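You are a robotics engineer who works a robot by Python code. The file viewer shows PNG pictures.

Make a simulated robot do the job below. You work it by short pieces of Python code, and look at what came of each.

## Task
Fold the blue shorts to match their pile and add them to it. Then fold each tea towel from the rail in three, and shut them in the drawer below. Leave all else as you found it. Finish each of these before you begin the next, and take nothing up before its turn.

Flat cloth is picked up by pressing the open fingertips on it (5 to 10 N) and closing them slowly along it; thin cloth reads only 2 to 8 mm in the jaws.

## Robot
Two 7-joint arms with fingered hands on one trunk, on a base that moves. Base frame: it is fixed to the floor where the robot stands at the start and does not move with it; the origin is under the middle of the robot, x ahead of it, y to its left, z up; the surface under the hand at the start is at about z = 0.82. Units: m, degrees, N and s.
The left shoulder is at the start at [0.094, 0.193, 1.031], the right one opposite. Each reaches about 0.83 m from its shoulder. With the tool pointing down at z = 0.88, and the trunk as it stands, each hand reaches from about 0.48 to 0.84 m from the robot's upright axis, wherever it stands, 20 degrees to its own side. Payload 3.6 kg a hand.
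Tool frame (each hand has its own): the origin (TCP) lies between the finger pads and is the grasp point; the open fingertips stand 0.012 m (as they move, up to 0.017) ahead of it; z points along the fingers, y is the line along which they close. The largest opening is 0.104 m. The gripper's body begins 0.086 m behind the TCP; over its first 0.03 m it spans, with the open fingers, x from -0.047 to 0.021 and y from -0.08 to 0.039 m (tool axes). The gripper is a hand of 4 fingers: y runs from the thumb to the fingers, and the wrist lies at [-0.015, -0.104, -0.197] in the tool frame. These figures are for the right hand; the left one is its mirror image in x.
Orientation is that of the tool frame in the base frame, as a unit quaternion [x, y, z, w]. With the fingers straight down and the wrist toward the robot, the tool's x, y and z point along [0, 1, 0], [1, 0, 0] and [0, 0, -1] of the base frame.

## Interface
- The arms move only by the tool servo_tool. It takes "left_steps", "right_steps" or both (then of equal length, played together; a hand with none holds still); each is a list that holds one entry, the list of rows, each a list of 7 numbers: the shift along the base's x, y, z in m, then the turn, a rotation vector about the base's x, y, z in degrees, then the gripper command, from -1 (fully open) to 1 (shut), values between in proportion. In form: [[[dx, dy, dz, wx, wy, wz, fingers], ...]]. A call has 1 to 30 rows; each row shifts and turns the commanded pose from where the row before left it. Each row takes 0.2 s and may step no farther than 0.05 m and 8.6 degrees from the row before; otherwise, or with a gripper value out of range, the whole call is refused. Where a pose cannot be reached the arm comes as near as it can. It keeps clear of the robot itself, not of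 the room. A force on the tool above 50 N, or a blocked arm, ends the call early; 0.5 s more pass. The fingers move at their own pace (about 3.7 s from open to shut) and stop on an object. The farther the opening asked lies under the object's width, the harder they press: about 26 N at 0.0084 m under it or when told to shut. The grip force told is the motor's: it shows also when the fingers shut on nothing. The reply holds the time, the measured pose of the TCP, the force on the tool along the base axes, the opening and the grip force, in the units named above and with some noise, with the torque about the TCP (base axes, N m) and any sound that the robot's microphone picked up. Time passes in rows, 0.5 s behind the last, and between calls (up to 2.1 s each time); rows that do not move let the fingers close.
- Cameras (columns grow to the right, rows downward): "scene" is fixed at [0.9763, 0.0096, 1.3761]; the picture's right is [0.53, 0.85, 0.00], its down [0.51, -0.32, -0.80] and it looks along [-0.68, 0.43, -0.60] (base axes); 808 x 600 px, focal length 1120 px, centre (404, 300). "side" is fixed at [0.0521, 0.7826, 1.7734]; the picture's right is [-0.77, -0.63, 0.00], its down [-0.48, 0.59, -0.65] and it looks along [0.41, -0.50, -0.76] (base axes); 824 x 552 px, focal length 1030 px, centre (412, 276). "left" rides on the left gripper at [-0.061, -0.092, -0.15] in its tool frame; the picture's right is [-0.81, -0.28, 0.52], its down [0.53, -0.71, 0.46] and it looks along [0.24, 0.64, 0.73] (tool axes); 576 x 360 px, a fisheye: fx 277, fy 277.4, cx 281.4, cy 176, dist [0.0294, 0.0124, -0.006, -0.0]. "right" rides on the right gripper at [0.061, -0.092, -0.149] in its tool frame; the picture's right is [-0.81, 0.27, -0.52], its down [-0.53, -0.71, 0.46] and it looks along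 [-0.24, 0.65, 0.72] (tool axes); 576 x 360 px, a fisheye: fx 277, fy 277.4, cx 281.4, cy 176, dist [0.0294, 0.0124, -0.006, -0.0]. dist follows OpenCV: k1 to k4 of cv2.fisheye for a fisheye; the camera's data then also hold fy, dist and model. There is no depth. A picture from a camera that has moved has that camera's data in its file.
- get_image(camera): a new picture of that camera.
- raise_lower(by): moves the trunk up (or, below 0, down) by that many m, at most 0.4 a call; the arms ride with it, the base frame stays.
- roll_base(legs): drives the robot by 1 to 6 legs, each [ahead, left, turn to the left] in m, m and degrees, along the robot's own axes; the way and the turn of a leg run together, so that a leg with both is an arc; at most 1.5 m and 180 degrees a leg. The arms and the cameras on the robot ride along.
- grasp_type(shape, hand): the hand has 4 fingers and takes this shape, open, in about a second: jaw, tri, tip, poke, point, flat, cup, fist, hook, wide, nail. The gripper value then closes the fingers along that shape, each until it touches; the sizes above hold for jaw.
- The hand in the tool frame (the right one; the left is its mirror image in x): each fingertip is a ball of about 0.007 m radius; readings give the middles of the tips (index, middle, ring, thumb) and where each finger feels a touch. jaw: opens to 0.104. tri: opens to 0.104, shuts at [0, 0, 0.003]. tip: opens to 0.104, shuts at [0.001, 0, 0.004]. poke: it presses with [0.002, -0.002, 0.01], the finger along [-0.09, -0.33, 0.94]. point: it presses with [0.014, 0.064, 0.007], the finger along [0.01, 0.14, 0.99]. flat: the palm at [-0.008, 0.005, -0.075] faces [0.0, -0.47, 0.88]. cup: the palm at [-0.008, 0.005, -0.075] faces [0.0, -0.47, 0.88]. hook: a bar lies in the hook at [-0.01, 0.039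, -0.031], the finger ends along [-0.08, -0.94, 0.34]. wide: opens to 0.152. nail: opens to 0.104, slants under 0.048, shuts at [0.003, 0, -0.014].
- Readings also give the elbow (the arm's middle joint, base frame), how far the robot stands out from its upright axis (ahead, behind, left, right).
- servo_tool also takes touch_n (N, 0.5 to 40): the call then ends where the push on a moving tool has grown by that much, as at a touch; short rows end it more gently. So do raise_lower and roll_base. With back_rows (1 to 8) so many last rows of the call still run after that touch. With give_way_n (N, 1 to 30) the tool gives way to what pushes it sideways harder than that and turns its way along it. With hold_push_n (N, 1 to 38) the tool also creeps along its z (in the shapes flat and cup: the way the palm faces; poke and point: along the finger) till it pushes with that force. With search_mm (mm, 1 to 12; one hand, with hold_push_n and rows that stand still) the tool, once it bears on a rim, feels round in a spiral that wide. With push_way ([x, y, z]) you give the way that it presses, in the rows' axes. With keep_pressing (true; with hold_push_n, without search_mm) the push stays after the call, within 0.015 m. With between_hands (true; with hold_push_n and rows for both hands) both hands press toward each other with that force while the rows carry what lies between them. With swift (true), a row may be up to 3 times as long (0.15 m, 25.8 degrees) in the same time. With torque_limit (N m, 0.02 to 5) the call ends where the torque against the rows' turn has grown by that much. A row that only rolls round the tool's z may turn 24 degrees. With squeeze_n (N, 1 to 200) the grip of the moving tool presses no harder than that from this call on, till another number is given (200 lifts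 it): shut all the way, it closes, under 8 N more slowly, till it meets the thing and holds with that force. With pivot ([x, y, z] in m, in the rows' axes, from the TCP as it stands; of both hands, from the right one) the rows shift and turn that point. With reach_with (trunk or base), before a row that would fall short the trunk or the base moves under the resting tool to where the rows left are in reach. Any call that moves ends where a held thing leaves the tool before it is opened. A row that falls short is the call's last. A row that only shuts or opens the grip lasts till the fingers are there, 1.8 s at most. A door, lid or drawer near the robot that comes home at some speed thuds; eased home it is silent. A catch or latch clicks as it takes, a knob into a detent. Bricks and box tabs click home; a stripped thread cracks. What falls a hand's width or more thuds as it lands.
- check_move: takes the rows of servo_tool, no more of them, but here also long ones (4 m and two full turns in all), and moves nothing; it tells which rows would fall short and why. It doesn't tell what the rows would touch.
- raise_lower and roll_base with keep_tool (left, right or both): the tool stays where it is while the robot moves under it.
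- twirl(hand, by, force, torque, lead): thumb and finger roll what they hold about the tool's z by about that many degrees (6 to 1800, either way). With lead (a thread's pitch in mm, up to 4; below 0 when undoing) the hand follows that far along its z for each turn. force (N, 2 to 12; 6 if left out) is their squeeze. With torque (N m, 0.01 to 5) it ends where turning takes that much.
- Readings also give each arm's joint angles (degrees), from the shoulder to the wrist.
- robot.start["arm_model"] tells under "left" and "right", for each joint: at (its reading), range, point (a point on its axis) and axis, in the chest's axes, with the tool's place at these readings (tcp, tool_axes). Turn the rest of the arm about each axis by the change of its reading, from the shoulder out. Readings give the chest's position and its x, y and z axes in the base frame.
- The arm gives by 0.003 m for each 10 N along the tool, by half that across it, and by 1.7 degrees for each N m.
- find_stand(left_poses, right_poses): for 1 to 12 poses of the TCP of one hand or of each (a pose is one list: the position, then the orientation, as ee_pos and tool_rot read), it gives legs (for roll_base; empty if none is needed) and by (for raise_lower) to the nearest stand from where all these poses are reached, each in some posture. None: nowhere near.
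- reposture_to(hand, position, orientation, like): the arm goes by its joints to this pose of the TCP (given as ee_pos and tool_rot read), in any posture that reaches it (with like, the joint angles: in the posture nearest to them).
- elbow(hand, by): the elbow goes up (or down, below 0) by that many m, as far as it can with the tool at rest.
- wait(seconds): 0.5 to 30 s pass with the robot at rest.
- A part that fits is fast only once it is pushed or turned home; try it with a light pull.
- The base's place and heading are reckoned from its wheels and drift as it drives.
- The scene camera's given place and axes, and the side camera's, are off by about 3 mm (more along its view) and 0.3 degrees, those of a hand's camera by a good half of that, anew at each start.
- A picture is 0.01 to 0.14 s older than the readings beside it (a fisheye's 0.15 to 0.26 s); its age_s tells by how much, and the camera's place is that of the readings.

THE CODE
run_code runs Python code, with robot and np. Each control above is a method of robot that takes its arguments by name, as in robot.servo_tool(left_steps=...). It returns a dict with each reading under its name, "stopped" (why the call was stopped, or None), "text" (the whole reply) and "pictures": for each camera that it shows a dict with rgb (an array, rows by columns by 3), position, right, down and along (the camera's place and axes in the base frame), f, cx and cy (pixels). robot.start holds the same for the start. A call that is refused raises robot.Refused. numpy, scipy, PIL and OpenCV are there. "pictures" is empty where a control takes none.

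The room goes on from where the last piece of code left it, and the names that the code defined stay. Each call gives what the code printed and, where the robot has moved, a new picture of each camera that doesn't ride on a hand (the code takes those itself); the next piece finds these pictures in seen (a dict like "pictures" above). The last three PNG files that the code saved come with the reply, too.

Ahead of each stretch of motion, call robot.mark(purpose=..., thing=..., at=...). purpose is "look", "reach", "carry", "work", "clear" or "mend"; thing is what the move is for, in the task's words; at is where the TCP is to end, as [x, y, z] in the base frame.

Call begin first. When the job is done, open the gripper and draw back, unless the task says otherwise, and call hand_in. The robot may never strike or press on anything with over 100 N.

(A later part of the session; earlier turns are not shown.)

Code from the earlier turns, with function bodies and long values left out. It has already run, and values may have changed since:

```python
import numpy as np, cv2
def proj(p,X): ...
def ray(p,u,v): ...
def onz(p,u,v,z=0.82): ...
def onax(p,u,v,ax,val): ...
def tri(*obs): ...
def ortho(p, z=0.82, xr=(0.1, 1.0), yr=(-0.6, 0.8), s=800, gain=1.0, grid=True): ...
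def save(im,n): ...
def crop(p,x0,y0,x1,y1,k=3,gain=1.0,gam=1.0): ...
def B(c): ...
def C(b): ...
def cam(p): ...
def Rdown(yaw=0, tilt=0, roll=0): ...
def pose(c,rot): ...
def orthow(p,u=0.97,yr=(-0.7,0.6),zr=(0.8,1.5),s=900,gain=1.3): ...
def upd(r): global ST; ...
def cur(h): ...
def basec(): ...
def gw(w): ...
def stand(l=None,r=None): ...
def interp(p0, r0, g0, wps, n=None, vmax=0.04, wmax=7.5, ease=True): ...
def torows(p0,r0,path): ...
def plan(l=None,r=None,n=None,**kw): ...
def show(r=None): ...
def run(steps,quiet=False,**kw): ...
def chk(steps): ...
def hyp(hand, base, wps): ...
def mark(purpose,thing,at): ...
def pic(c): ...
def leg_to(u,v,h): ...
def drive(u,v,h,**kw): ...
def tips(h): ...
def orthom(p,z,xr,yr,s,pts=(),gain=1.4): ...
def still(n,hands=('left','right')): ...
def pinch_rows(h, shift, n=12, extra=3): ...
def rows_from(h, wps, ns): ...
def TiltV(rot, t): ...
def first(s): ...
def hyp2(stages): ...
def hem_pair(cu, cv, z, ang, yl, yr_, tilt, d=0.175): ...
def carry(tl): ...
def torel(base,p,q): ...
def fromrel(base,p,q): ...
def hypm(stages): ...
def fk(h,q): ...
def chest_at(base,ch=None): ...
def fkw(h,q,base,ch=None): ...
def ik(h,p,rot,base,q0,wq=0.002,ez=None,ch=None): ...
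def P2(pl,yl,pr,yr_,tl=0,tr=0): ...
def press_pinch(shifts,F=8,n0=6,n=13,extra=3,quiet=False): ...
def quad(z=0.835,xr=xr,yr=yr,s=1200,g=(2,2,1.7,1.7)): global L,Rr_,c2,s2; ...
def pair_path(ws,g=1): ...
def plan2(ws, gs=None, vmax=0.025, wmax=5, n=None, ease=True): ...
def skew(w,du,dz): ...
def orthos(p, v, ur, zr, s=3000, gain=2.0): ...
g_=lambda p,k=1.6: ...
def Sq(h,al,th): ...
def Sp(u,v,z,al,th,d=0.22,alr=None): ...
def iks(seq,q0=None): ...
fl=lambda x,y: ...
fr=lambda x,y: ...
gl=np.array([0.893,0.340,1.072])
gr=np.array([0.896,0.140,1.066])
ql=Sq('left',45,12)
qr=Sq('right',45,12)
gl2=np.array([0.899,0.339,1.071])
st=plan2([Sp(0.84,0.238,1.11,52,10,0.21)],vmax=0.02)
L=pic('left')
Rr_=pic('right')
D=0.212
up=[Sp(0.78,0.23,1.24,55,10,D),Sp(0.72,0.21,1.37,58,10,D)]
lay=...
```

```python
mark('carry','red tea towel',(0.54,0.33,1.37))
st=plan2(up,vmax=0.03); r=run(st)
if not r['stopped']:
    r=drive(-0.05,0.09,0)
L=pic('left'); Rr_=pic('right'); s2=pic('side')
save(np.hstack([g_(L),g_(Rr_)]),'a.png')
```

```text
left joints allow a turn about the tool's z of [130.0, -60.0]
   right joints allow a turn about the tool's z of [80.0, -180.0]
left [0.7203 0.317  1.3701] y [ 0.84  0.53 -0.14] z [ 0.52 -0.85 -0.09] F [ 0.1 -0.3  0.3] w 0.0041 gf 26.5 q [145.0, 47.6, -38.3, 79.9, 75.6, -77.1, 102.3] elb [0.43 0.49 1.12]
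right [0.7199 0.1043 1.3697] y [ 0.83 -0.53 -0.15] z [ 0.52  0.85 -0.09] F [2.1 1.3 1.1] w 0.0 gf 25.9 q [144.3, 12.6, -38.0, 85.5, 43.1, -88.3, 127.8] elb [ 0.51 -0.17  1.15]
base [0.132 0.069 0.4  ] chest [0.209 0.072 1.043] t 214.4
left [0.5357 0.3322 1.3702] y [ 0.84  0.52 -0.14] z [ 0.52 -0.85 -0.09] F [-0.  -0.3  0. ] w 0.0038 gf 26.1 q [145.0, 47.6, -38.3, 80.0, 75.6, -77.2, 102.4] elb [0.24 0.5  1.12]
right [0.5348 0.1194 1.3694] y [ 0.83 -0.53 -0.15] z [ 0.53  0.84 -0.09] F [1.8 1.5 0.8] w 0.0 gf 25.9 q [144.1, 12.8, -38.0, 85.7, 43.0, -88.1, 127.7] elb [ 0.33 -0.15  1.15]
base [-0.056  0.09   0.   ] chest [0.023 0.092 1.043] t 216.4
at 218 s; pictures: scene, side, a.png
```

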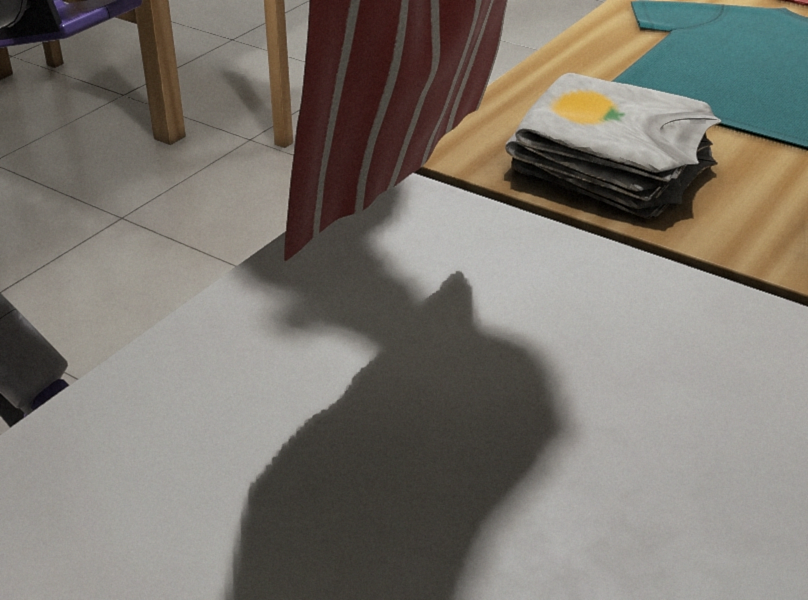

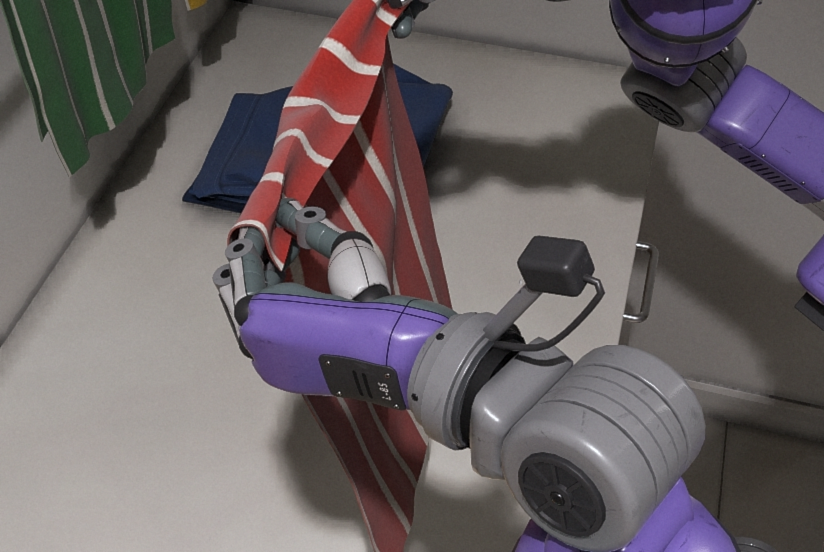

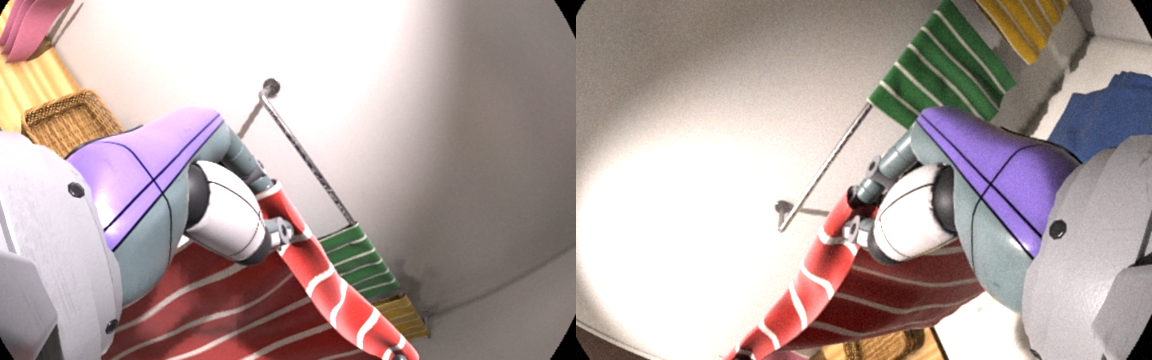

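```python
ims=[]
for i in range(3):
    c2=pic('scene'); ims.append(crop(c2,230,0,560,300,1.4,1.8))
save(np.hstack(ims),'a.png')
for v_ in (0.09,0.10,0.11): print(onax(c2,286,261,1,v_))
for u_ in (0.50,0.53,0.55): print(onax(c2,286,261,0,u_),onax(c2,488,97,0,u_))
```

```text
[0.47615423 0.09       0.94062924]
[0.46738105 0.1        0.9315252 ]
[0.45860787 0.11       0.92242116]
[0.5        0.0628197  0.96537429] [0.5        0.31812008 0.97686425]
[0.53       0.02862457 0.99650567] [0.53       0.2645742  1.00712473]
[0.55       0.00582782 1.01725992] [0.55       0.22887695 1.02729839]
at 221 s; pictures: a.png
```

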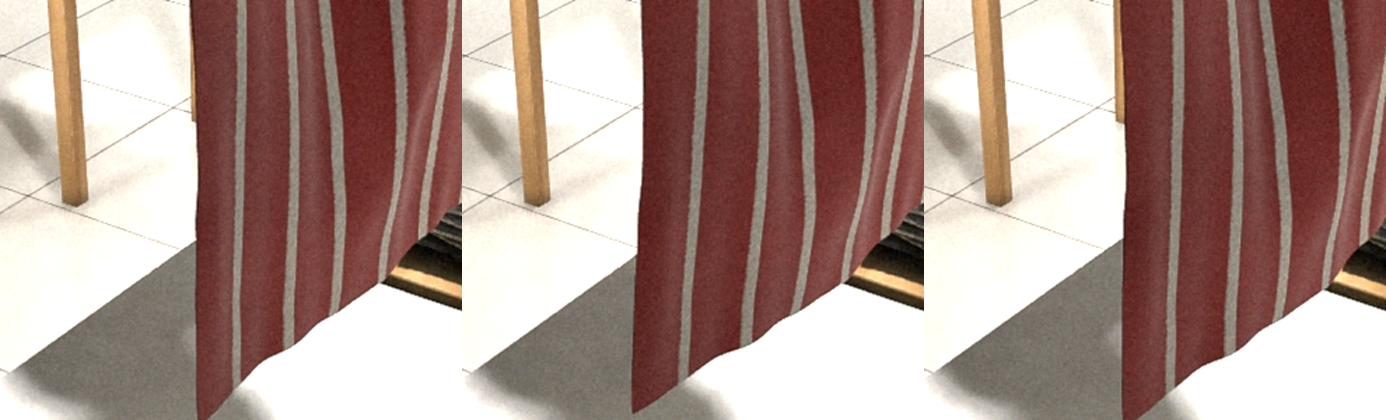

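```python
mark('carry','red tea towel',(0.35,0.206,1.285))
st=plan2([Sp(0.43,0.15,1.335,62,12,D),Sp(0.35,0.10,1.285,66,15,D)],vmax=0.018); t=chk(st)
if t.startswith('every'): r=run(st)
c2=pic('scene'); s2=pic('side'); L=pic('left'); Rr_=pic('right')
save(np.hstack([g_(L),g_(Rr_)]),'a.png')
```

```text
check: every row is in reach
left fingertips at the last pose, as now bent (base frame): [[0.245, 0.335, 1.284], [0.24, 0.333, 1.272], [0.233, 0.331, 1.257], [0.235, 0.33, 1.283]]
right fingertips at the last pose, as now bent (base frame): [[0.331, 0.142, 1.29], [0.323, 0.138, 1.273], [0.317, 0.134, 1.259], [0.322, 0.137, 1.285]]
   left joints allow a turn about the tool's z of [90.0, -60.0]
   right joints allow a turn about the tool's z of [40.0, -90.0]
left [0.3499 0.2066 1.2851] y [ 0.88  0.41 -0.23] z [ 0.39 -0.91 -0.11] F [ 0.4 -0.1  0.2] w 0.0041 gf 25.4 q [142.5, 56.9, -31.3, 126.4, 87.2, -86.5, 142.5] elb [0.21 0.54 1.1 ]
right [ 0.3498 -0.0062  1.2846] y [ 0.88 -0.41 -0.24] z [ 0.39  0.91 -0.11] F [1.5 1.9 1.2] w 0.0 gf 26.3 q [136.4, 44.8, -20.9, 127.1, 80.6, -98.9, 144.1] elb [ 0.26 -0.31  1.1 ]
base [-0.057  0.09   0.   ] chest [0.024 0.092 1.042] t 225.3
at 226 s; pictures: scene, side, a.png
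```

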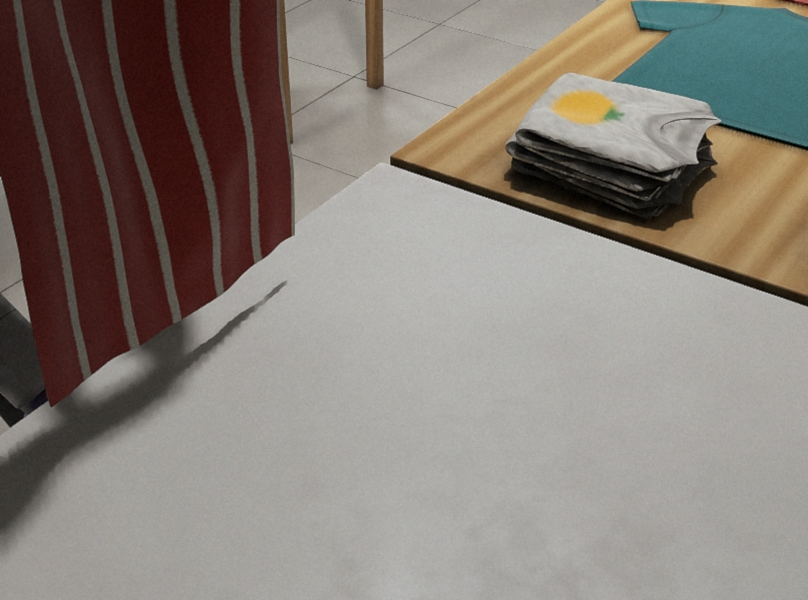

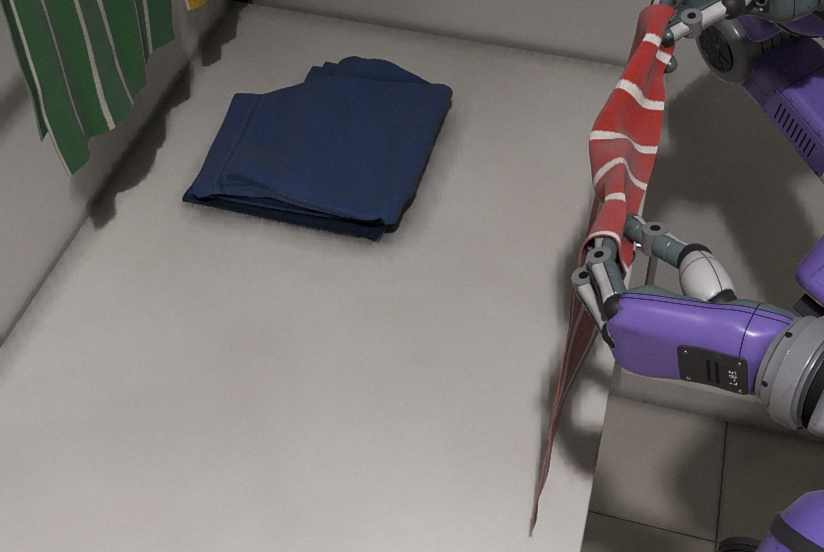

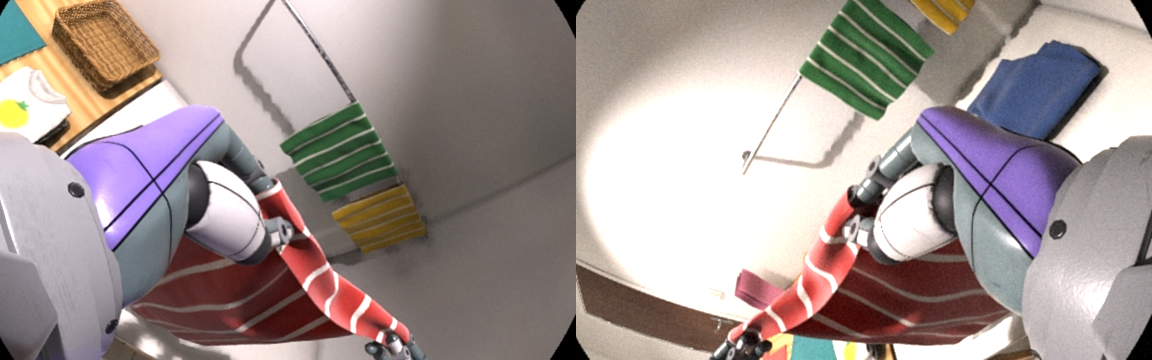

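```python
print(tri((c2,294,236),(s2,530,537)))
print([onax(c2,50,407,0,u_).round(3) for u_ in (0.35,0.36,0.37)])
ws=[Sp(0.42,0.10,1.24,64,18,D),Sp(0.58,0.10,1.10,60,25,D),Sp(0.75,0.10,0.96,55,30,D)]
st=plan2(ws,vmax=0.028); print(len(st['left_steps'][0])); t=chk(st)
```

```text
(array([0.3762, 0.2193, 0.8533]), [[2.1, 0.6], [1.8, -0.7]])
[array([ 0.35 , -0.033,  0.835]), array([ 0.36 , -0.04 ,  0.845]), array([ 0.37 , -0.046,  0.855])]
24
check: every row is in reach
left fingertips at the last pose, as now bent (base frame): [[0.609, 0.499, 0.957], [0.601, 0.495, 0.947], [0.591, 0.491, 0.933], [0.601, 0.491, 0.958]]
right fingertips at the last pose, as now bent (base frame): [[0.697, 0.303, 0.962], [0.686, 0.299, 0.949], [0.676, 0.294, 0.936], [0.688, 0.3, 0.96]]
at 226 s; pictures: scene, side
```

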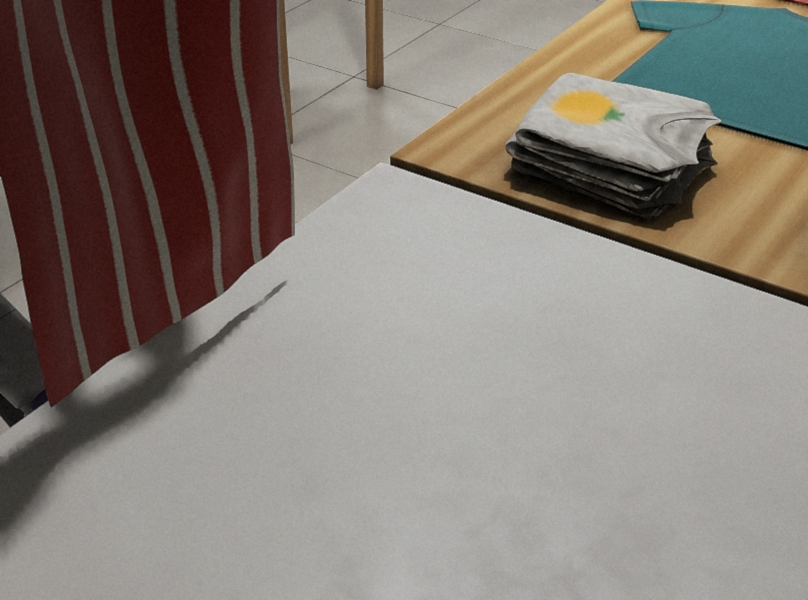

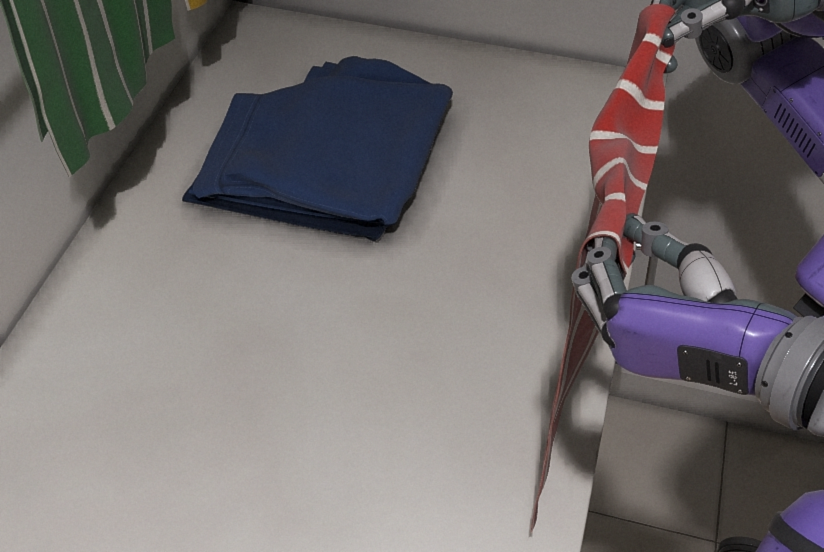

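```python
ws=[Sp(0.385,0.10,1.25,65,16,D),Sp(0.45,0.10,1.205,64,18,D),Sp(0.60,0.10,1.08,60,25,D),Sp(0.76,0.10,0.955,53,28,D)]
st=plan2(ws,vmax=0.028); t=chk(st)
if t.startswith('every'):
    mark('work','red tea towel',ws[-1][0]); r=run(st)
im=quad(z=0.823,xr=(0.3,0.85),yr=(-0.12,0.32),s=1400); save(im[:im.shape[0]//2],'q.png')
```

```text
check: every row is in reach
left fingertips at the last pose, as now bent (base frame): [[0.618, 0.503, 0.952], [0.611, 0.5, 0.942], [0.601, 0.496, 0.928], [0.61, 0.496, 0.953]]
right fingertips at the last pose, as now bent (base frame): [[0.707, 0.307, 0.958], [0.696, 0.303, 0.943], [0.686, 0.299, 0.931], [0.697, 0.304, 0.955]]
   left joints allow a turn about the tool's z of [90.0, -50.0]
   right joints allow a turn about the tool's z of [50.0, -90.0]
left [0.7603 0.205  0.9552] y [ 0.71  0.6  -0.38] z [ 0.53 -0.8  -0.28] F [-0.2 -0.1  0.4] w 0.0038 gf 25.9 q [110.0, 28.5, -56.3, 65.5, 51.4, -44.2, 113.8] elb [0.32 0.41 0.97]
right [ 0.7601 -0.0057  0.955 ] y [ 0.7  -0.6  -0.37] z [ 0.54  0.8  -0.28] F [1.2 1.2 0.7] w 0.0 gf 26.2 q [104.3, 23.3, -43.7, 66.4, 42.8, -49.9, 110.0] elb [ 0.32 -0.2   0.94]
base [-0.057  0.09   0.   ] chest [0.023 0.092 1.043] t 231.6
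at 232 s; pictures: scene, side, q.png
```

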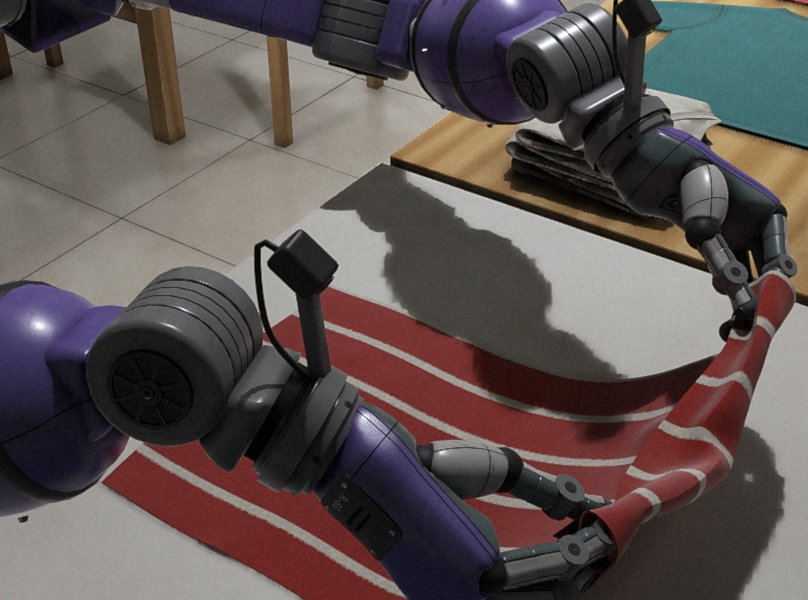

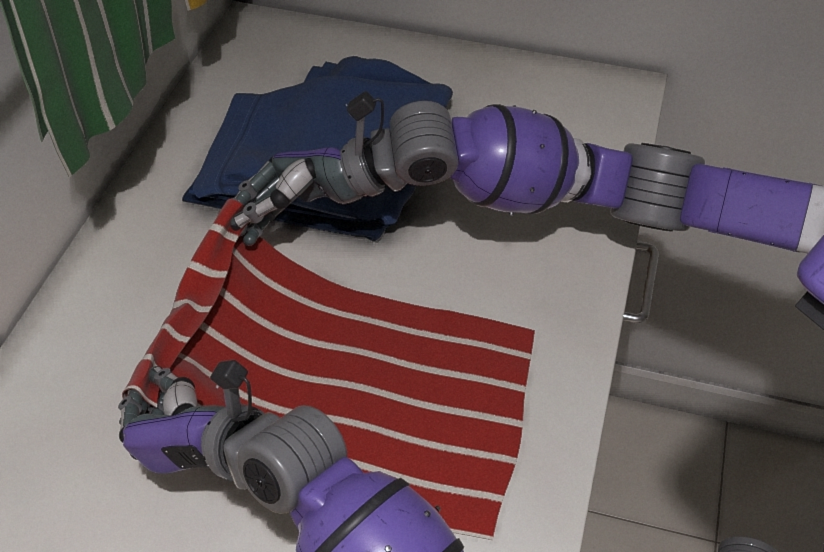

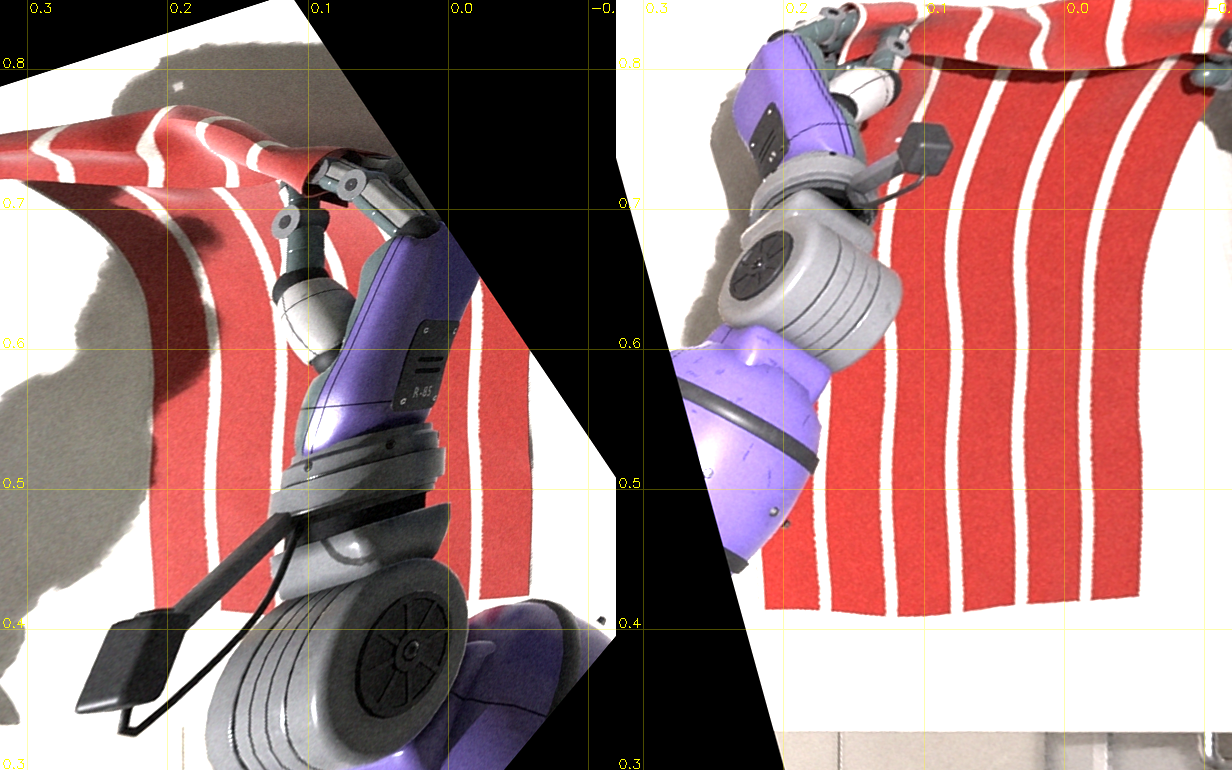

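```python
def ovl(p,pts,x0,y0,x1,y1,k,gain=1.8):
    im=np.ascontiguousarray(crop(p,x0,y0,x1,y1,k,gain))
    for t in pts:
        a=(proj(p,np.array(t))+0.5-[x0,y0])*k; cv2.circle(im,(int(a[0]),int(a[1])),6,(0,255,0),2)
    return im
T=np.vstack([tips('left'),tips('right')])
save(np.hstack([ovl(s2,T,190,160,300,270,6),ovl(c2,T,690,240,800,350,6)]),'a.png')
print(T.round(3))
```

```text
[[ 0.769  0.208  0.952]
 [ 0.761  0.208  0.943]
 [ 0.75   0.207  0.929]
 [ 0.759  0.204  0.953]
 [ 0.77  -0.008  0.958]
 [ 0.759 -0.007  0.943]
 [ 0.748 -0.006  0.932]
 [ 0.76  -0.005  0.955]]
at 232 s; pictures: a.png
```

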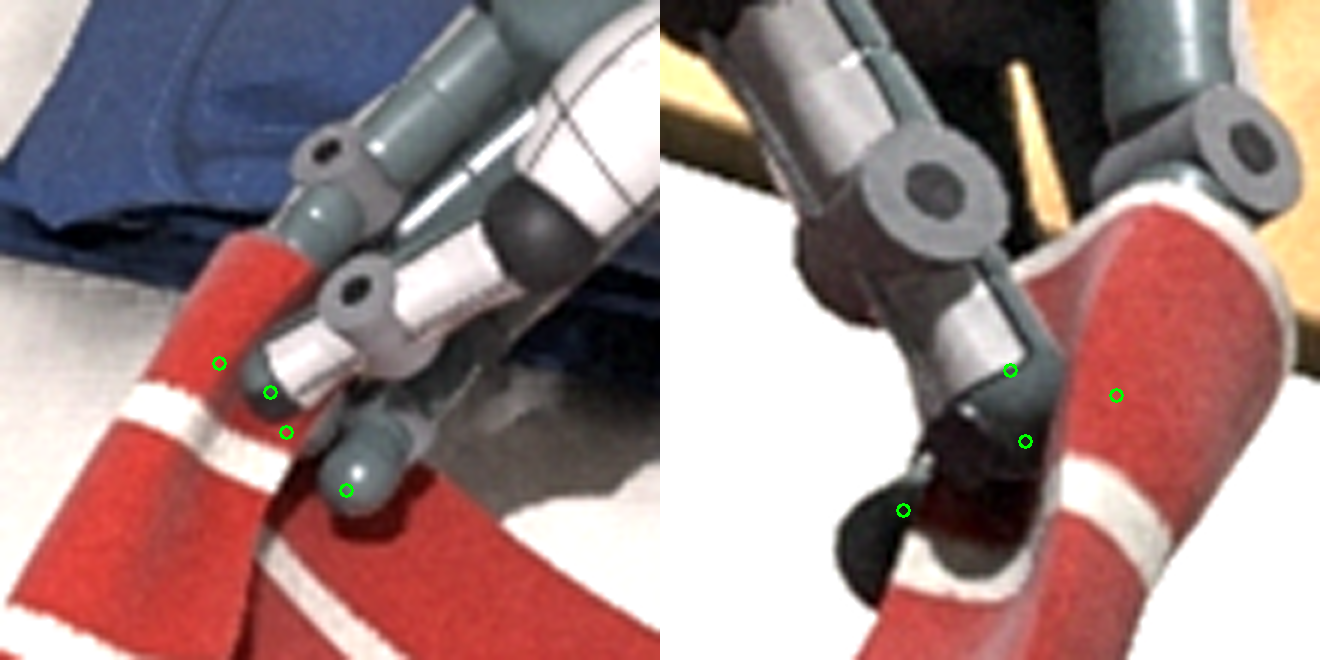

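```python
ws=[Sp(0.752,0.092,0.922,52,38,D),Sp(0.70,0.087,0.905,48,55,D),Sp(0.645,0.085,0.878,44,72,D),Sp(0.602,0.085,0.852,40,82,D)]
st=plan2(ws,vmax=0.016); t=chk(st)
if t.startswith('every'):
    mark('work','red tea towel',ws[-1][0]); r=run(st)
im=quad(z=0.825,xr=(0.3,0.85),yr=(-0.12,0.32),s=1400); save(im,'q.png')
```

```text
check: every row is in reach
left fingertips at the last pose, as now bent (base frame): [[0.473, 0.425, 0.844], [0.461, 0.419, 0.844], [0.446, 0.411, 0.845], [0.471, 0.418, 0.852]]
right fingertips at the last pose, as now bent (base frame): [[0.567, 0.226, 0.846], [0.55, 0.22, 0.847], [0.534, 0.214, 0.848], [0.558, 0.226, 0.852]]
   left joints allow a turn about the tool's z of [100.0, -40.0]
   right joints allow a turn about the tool's z of [40.0, -190.0]
left [0.601  0.1909 0.8513] y [ 0.09  0.76 -0.64] z [ 0.1  -0.65 -0.76] F [ 0.1 -0.1 -0.2] w 0.0038 gf 25.9 q [116.1, 26.1, -64.5, 71.5, 71.4, -98.5, 129.9] elb [0.33 0.4  0.99]
right [ 0.6019 -0.021   0.8517] y [ 0.09 -0.76 -0.64] z [ 0.1   0.64 -0.76] F [1.1 0.6 0. ] w 0.0 gf 26.0 q [109.2, 24.4, -50.8, 72.2, 61.0, -105.6, 125.8] elb [ 0.33 -0.21  0.96]
base [-0.057  0.09   0.   ] chest [0.023 0.092 1.043] t 235.7
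at 236 s; pictures: scene, side, q.png
```

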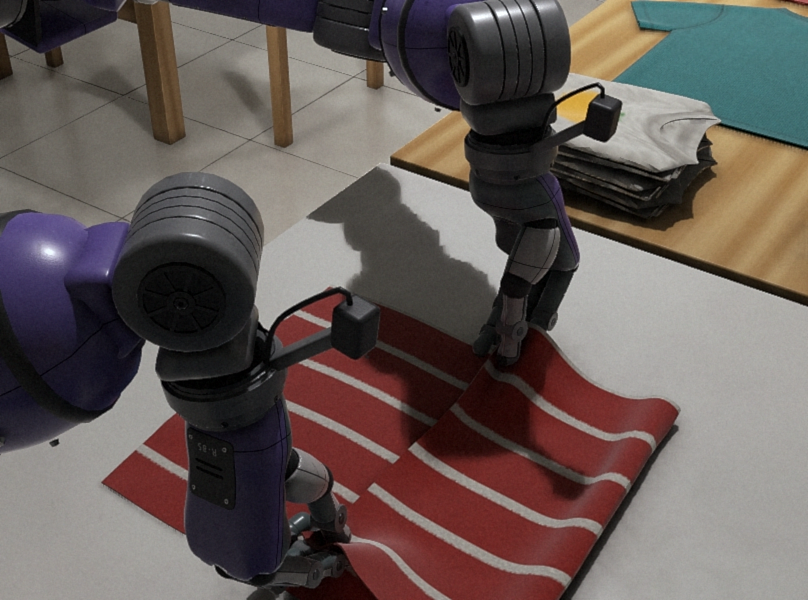

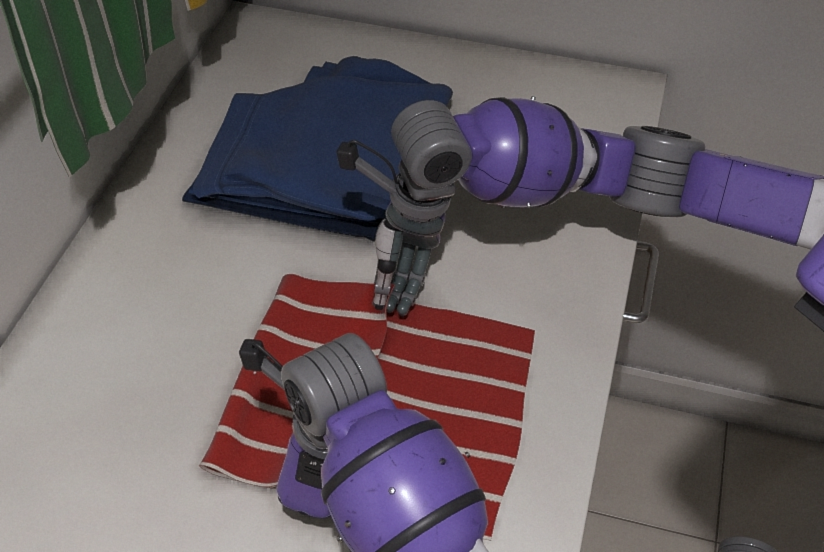

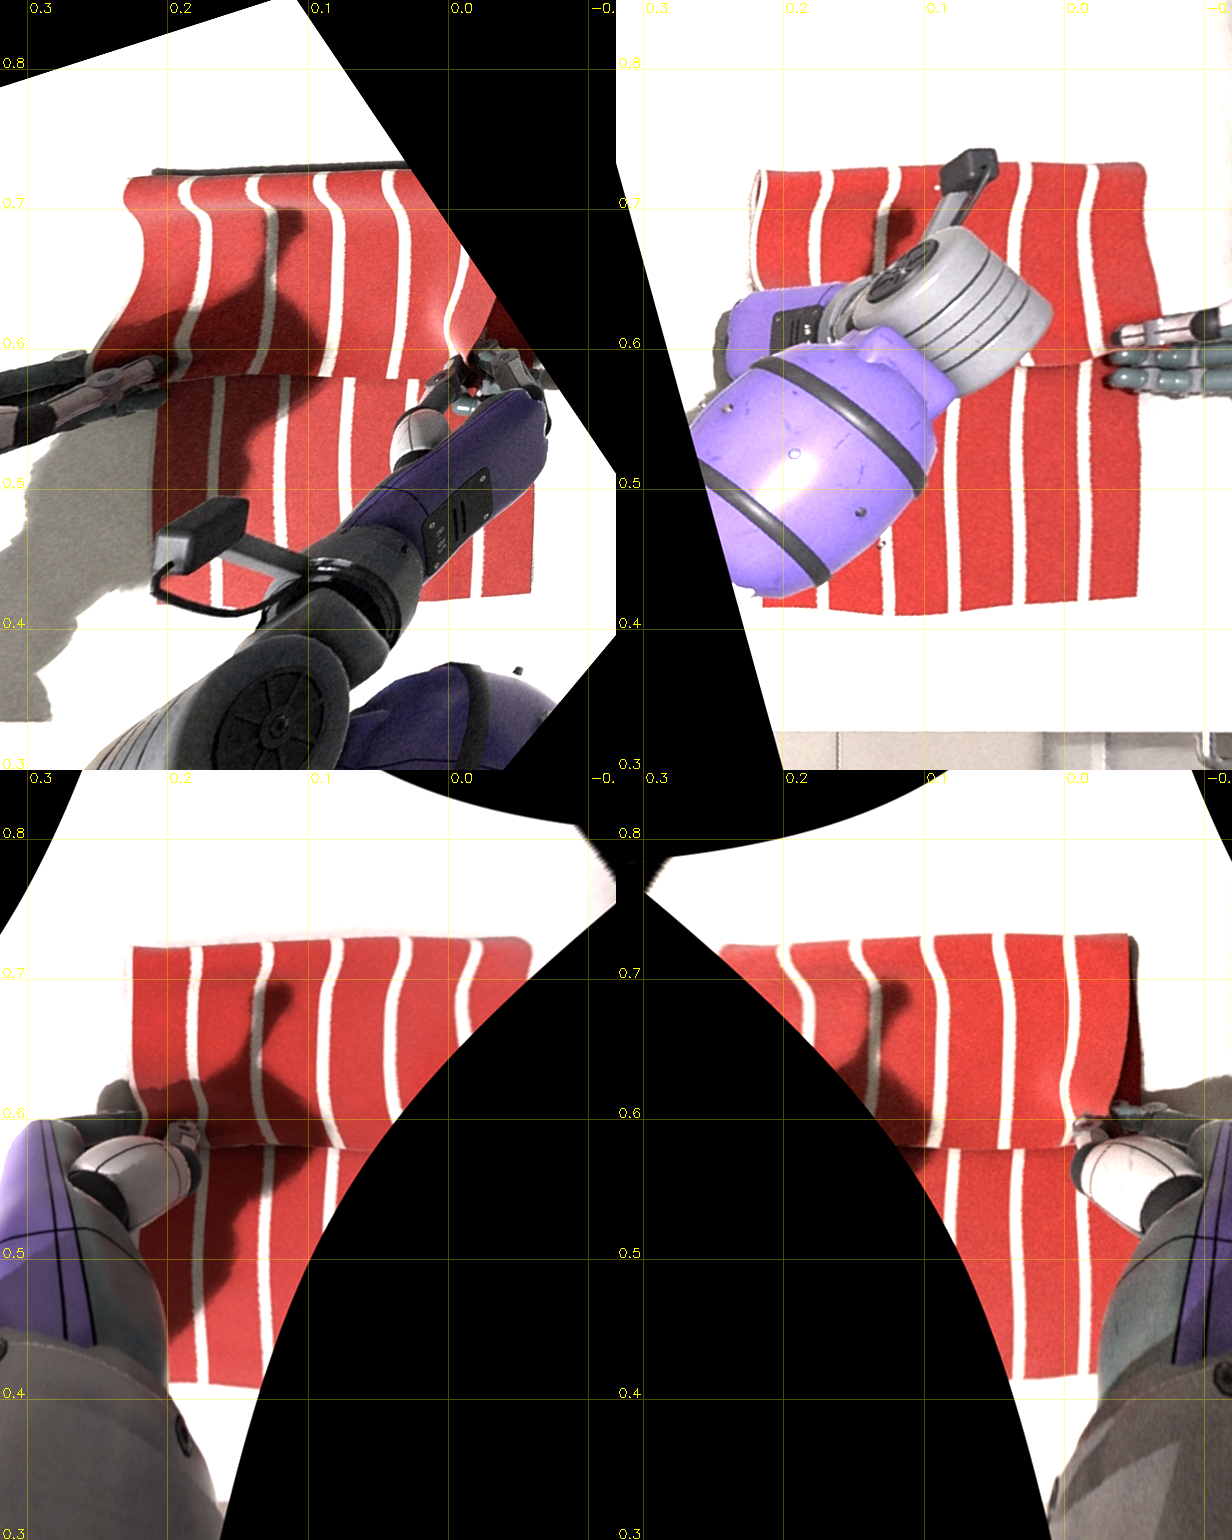

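```python
def Fp(u,v,z,tilt,yaw=8,d=0.19): return hem_pair(u,v,z,0,-yaw,yaw,tilt,d)
vc=0.083
rel=[Sp(0.602,0.082,0.850,38,82,D),Sp(0.602,0.082,0.854,36,82,D+0.006),Sp(0.592,0.082,0.868,32,82,D+0.05),Sp(0.61,0.082,0.92,25,80,D+0.06)]
for tl in (-10,-5,0):
    print(tl,hyp2([(tuple(basec()),rel+[Fp(0.70,vc,0.90,0),Fp(0.725,vc,0.845,tl),Fp(0.715,vc,0.835,tl-8),Fp(0.67,vc,0.915,0),Fp(0.575,vc,0.95,10),Fp(0.49,vc,0.915,25),Fp(0.452,vc,0.852,35)])]))
iks([(tuple(basec()),[Fp(0.70,vc,0.90,0),Fp(0.725,vc,0.845,-8),Fp(0.575,vc,0.95,10),Fp(0.452,vc,0.852,35)])])
```

```text
-10 left hand would fall short: row 6, 7, 8 (row 6: the arm is stretched; short by 0.023 m and 4.0 degrees; another posture of the arm reaches the last pose; with reach_with the robot looks for a place from which the rows are in reach) || right hand would fall short: row 6, 7, 8, 11 (row 6: the arm is stretched; short by 0.02 m and 3.0 degrees; the last pose is in reach with the trunk moved by 0.05 m; with reach_with the robot looks for a place from which the rows are in reach)
-5 left hand would fall short: row 6, 7 (row 6: the arm is stretched; short by 0.006 m and 1.0 degrees; another posture of the arm reaches the last pose; with reach_with the robot looks for a place from which the rows are in reach) || right hand would fall short: row 7, 11 (row 7: the arm is stretched; short by 0.013 m and 8.0 degrees; the last pose is in reach with the trunk moved by 0.05 m; with reach_with the robot looks for a place from which the rows are in reach)
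0 right hand would fall short: row 11 (row 11: joint 4 at its end (1 is at the shoulder); short by 0.017 m and 2.0 degrees; the last pose is in reach with the trunk moved by 0.05 m; with reach_with the robot looks for a place from which the rows are in reach)
(np.float64(-0.05668861640266766), np.float64(0.09026079309617882), np.float64(0.0)) [0.7  0.08 0.9 ] [127, 15, -75, 49, 65, -68, 27] e0.0 el[0.35 0.34 1.04] | [123, 16, -64, 50, 57, -72, 23] e0.0 el[ 0.35 -0.16  1.02]
(np.float64(-0.05668861640266766), np.float64(0.09026079309617882), np.float64(0.0)) [0.72 0.08 0.84] [126, -2, -67, 11, 65, -63, 5] e0.0079 el[0.35 0.24 1.04] | [125, -1, -59, 11, 58, -64, 3] e0.0072 el[ 0.35 -0.07  1.04]
(np.float64(-0.05668861640266766), np.float64(0.09026079309617882), np.float64(0.0)) [0.57 0.08 0.95] [118, 34, -61, 103, 49, -88, 50] e0.0 el[0.31 0.44 1.01] | [112, 33, -53, 103, 46, -91, 45] e0.0 el[ 0.31 -0.25  0.98]
(np.float64(-0.05668861640266766), np.float64(0.09026079309617882), np.float64(0.0)) [0.45 0.08 0.85] [93, 47, -75, 144, -3, -90, 73] e0.0 el[0.24 0.49 0.91] | [106, 52, -88, 144, -1, -88, 83] e0.0029 el[ 0.24 -0.33  0.96]
at 236 s; pictures: scene, side
```

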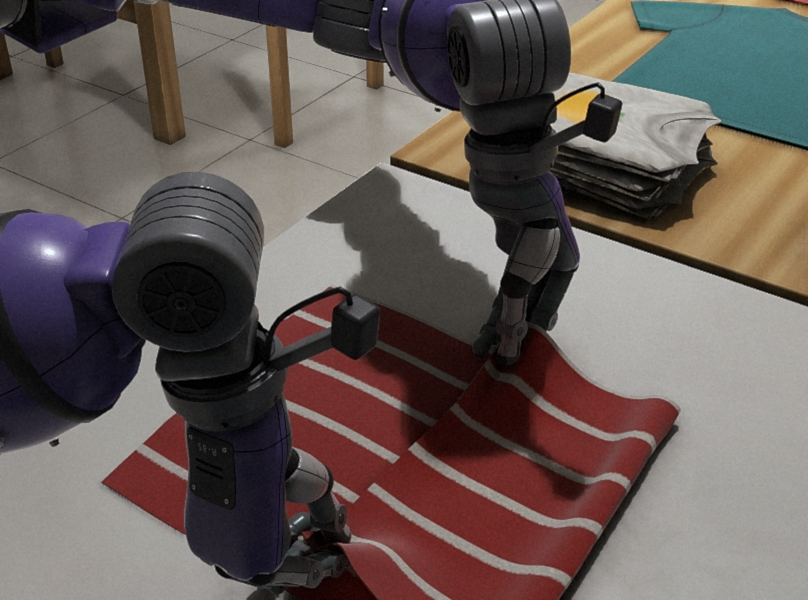

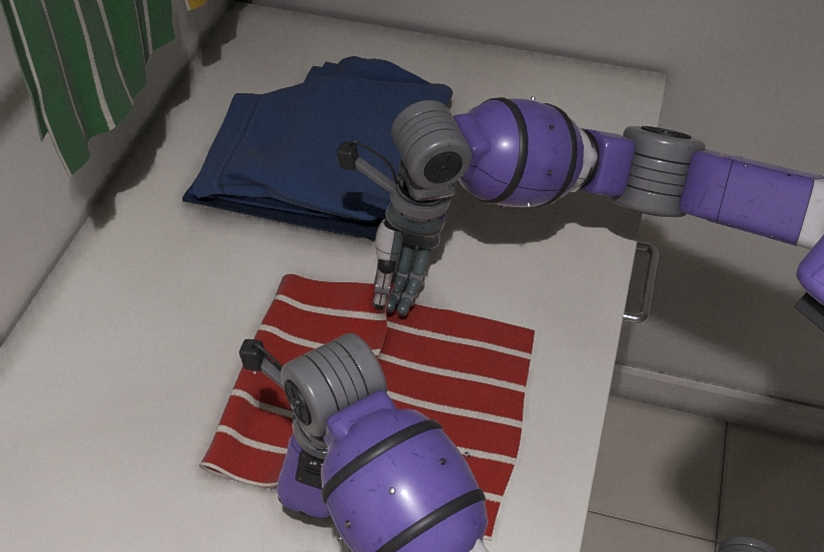

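```python
def rows2(ws,gs,ns):
    return {'left_steps':rows_from('left',[(w[0],w[1],g) for w,g in zip(ws,gs)],ns),'right_steps':rows_from('right',[(w[2],w[3],g) for w,g in zip(ws,gs)],ns)}
def cat(*sts): return {h:[sum((s[h][0] for s in sts),[])] for h in sts[0]}
mark('clear','red tea towel',rel[-1][0])
st=rows2(rel[:3],[1,gw(0.02),gw(0.024)],[1,5,4]); r=run(st,quiet=True)
hov=Fp(0.715,vc,0.885,0)
mark('reach','red tea towel',Fp(0.72,vc,0.845,0)[0])
ws=[Sp(0.615,0.082,0.905,25,80,D+0.05),hem_pair(0.67,vc,0.92,0,40,-40,0,0.235),hov]
st=plan2(ws,gs=[gw(0.03),gw(0.04),gw(0.05)],vmax=0.025,wmax=7); t=chk(st)
if t.startswith('every'): r=run(st)
im=quad(z=0.825,xr=(0.38,0.80),yr=(-0.12,0.30),s=1400,g=(1.6,1.6,1.3,1.3)); save(im,'q.png')
```

```text
check: every row is in reach
left fingertips at the last pose, as now bent (base frame): [[0.601, 0.453, 0.88], [0.597, 0.469, 0.88], [0.592, 0.486, 0.884], [0.562, 0.448, 0.881]]
right fingertips at the last pose, as now bent (base frame): [[0.67, 0.295, 0.881], [0.68, 0.281, 0.881], [0.69, 0.268, 0.885], [0.641, 0.27, 0.882]]
   left joints allow a turn about the tool's z of [20.0, -40.0]
   right joints allow a turn about the tool's z of [40.0, -20.0]
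left [0.7145 0.1781 0.8841] y [ 0.99 -0.15 -0.  ] z [-0. -0. -1.] F [-0.8 -0.2 -0.1] w 0.049 gf 0.1 q [126.2, 11.6, -75.2, 41.3, 65.7, -64.8, 22.1] elb [0.35 0.32 1.04]
right [ 0.7151 -0.0118  0.8848] y [ 0.99  0.14 -0.  ] z [-0.  0. -1.] F [ 0.4  0.2 -0.4] w 0.0487 gf 0.0 q [126.4, 14.4, -76.2, 42.9, 67.0, -64.8, 21.9] elb [ 0.35 -0.15  1.04]
base [-0.057  0.09   0.   ] chest [0.023 0.092 1.044] t 242.8
at 243 s; pictures: scene, side, q.png
```

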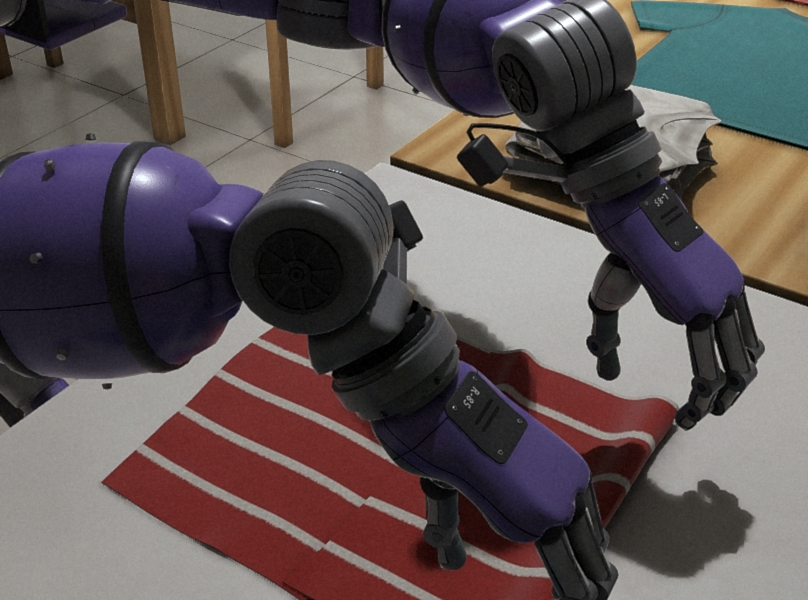

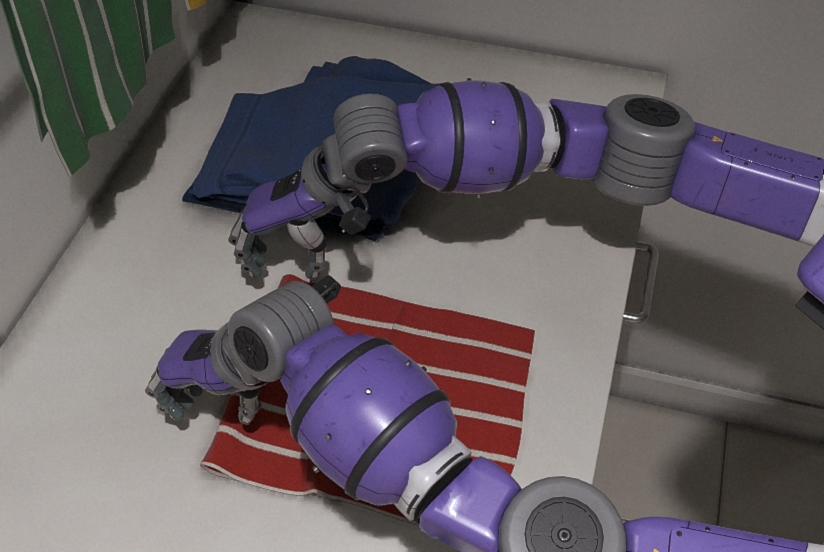

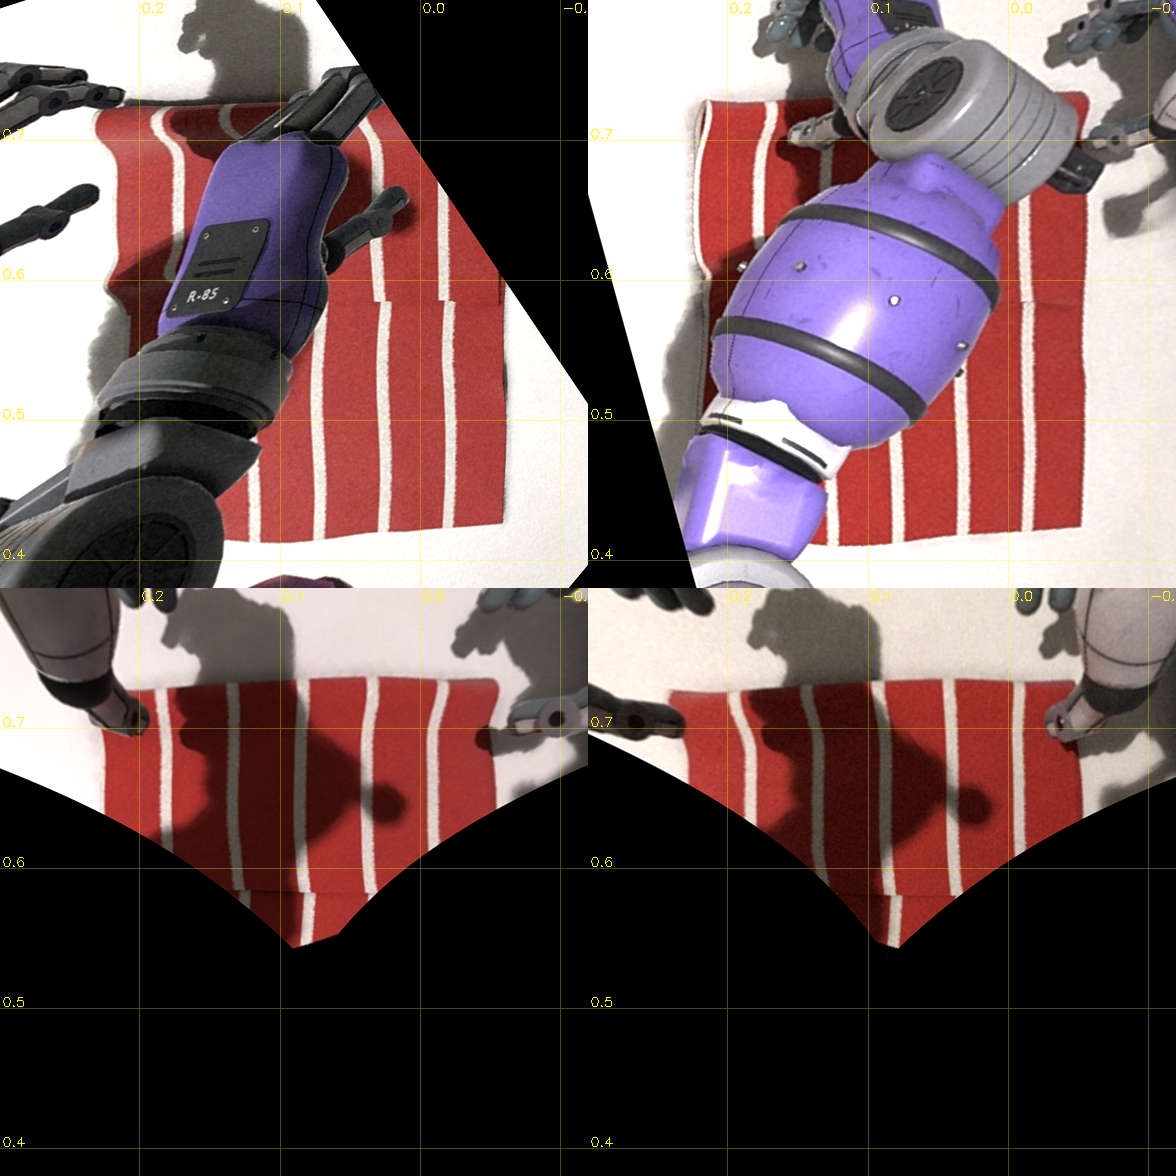

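```python
def shift2(w,dl,dr): return (w[0]+np.array(dl),w[1],w[2]+np.array(dr),w[3])
dn=shift2(Fp(0.717,vc,0.843,-2),(0,0,0),(0.006,0,0))
st=plan2([dn],gs=[gw(0.042)],vmax=0.012); t=chk(st)
r=run(st,quiet=True)
r=press_pinch({'left':(-0.012,0,0),'right':(-0.012,0,0)},F=6,n0=6,n=10,extra=3)
print(tips('left').round(3),tips('right').round(3))
L=pic('left'); Rr_=pic('right')
save(np.hstack([crop(L,200,110,420,330,3,1.6),crop(Rr_,150,110,370,330,3,1.6)]),'a.png')
```

```text
check: every row is in reach
left fingertips at the last pose, as now bent (base frame): [[0.615, 0.458, 0.838], [0.611, 0.474, 0.838], [0.607, 0.491, 0.842], [0.552, 0.446, 0.841]]
right fingertips at the last pose, as now bent (base frame): [[0.689, 0.305, 0.838], [0.698, 0.291, 0.838], [0.707, 0.277, 0.842], [0.637, 0.266, 0.841]]
   left_mean force [1.16, -0.65, 6.93]
   left_touch [[-0.0042, 0.0137, 0.0115], None, None, None]
   right_mean force [1.45, 2.28, 7.07]
   right_touch [[0.0078, 0.01, 0.0116], None, None, None]
   left joints allow a turn about the tool's z of [30.0, -40.0]
   right joints allow a turn about the tool's z of [40.0, -20.0]
left [0.7052 0.1768 0.8326] y [ 0.99 -0.14 -0.03] z [-0.03 -0.   -1.  ] F [ 0.4 -1.3  7.9] w 0.007 gf 26.0 q [121.0, 12.8, -75.4, 44.6, 62.8, -63.0, 25.1] elb [0.35 0.33 1.01]
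right [ 0.7106 -0.0125  0.8322] y [ 0.99  0.14 -0.03] z [-0.03  0.   -1.  ] F [ 2.5 -0.1  6.8] w 0.0043 gf 25.5 q [121.2, 14.5, -75.9, 43.3, 64.8, -62.0, 22.7] elb [ 0.35 -0.15  1.01]
base [-0.057  0.09   0.   ] chest [0.022 0.092 1.044] t 248.7
[[0.717 0.175 0.829]
 [0.712 0.187 0.83 ]
 [0.714 0.203 0.832]
 [0.704 0.176 0.834]] [[ 0.717 -0.001  0.827]
 [ 0.72  -0.022  0.828]
 [ 0.719 -0.04   0.832]
 [ 0.709 -0.011  0.832]]
at 249 s; pictures: scene, side, a.png
```

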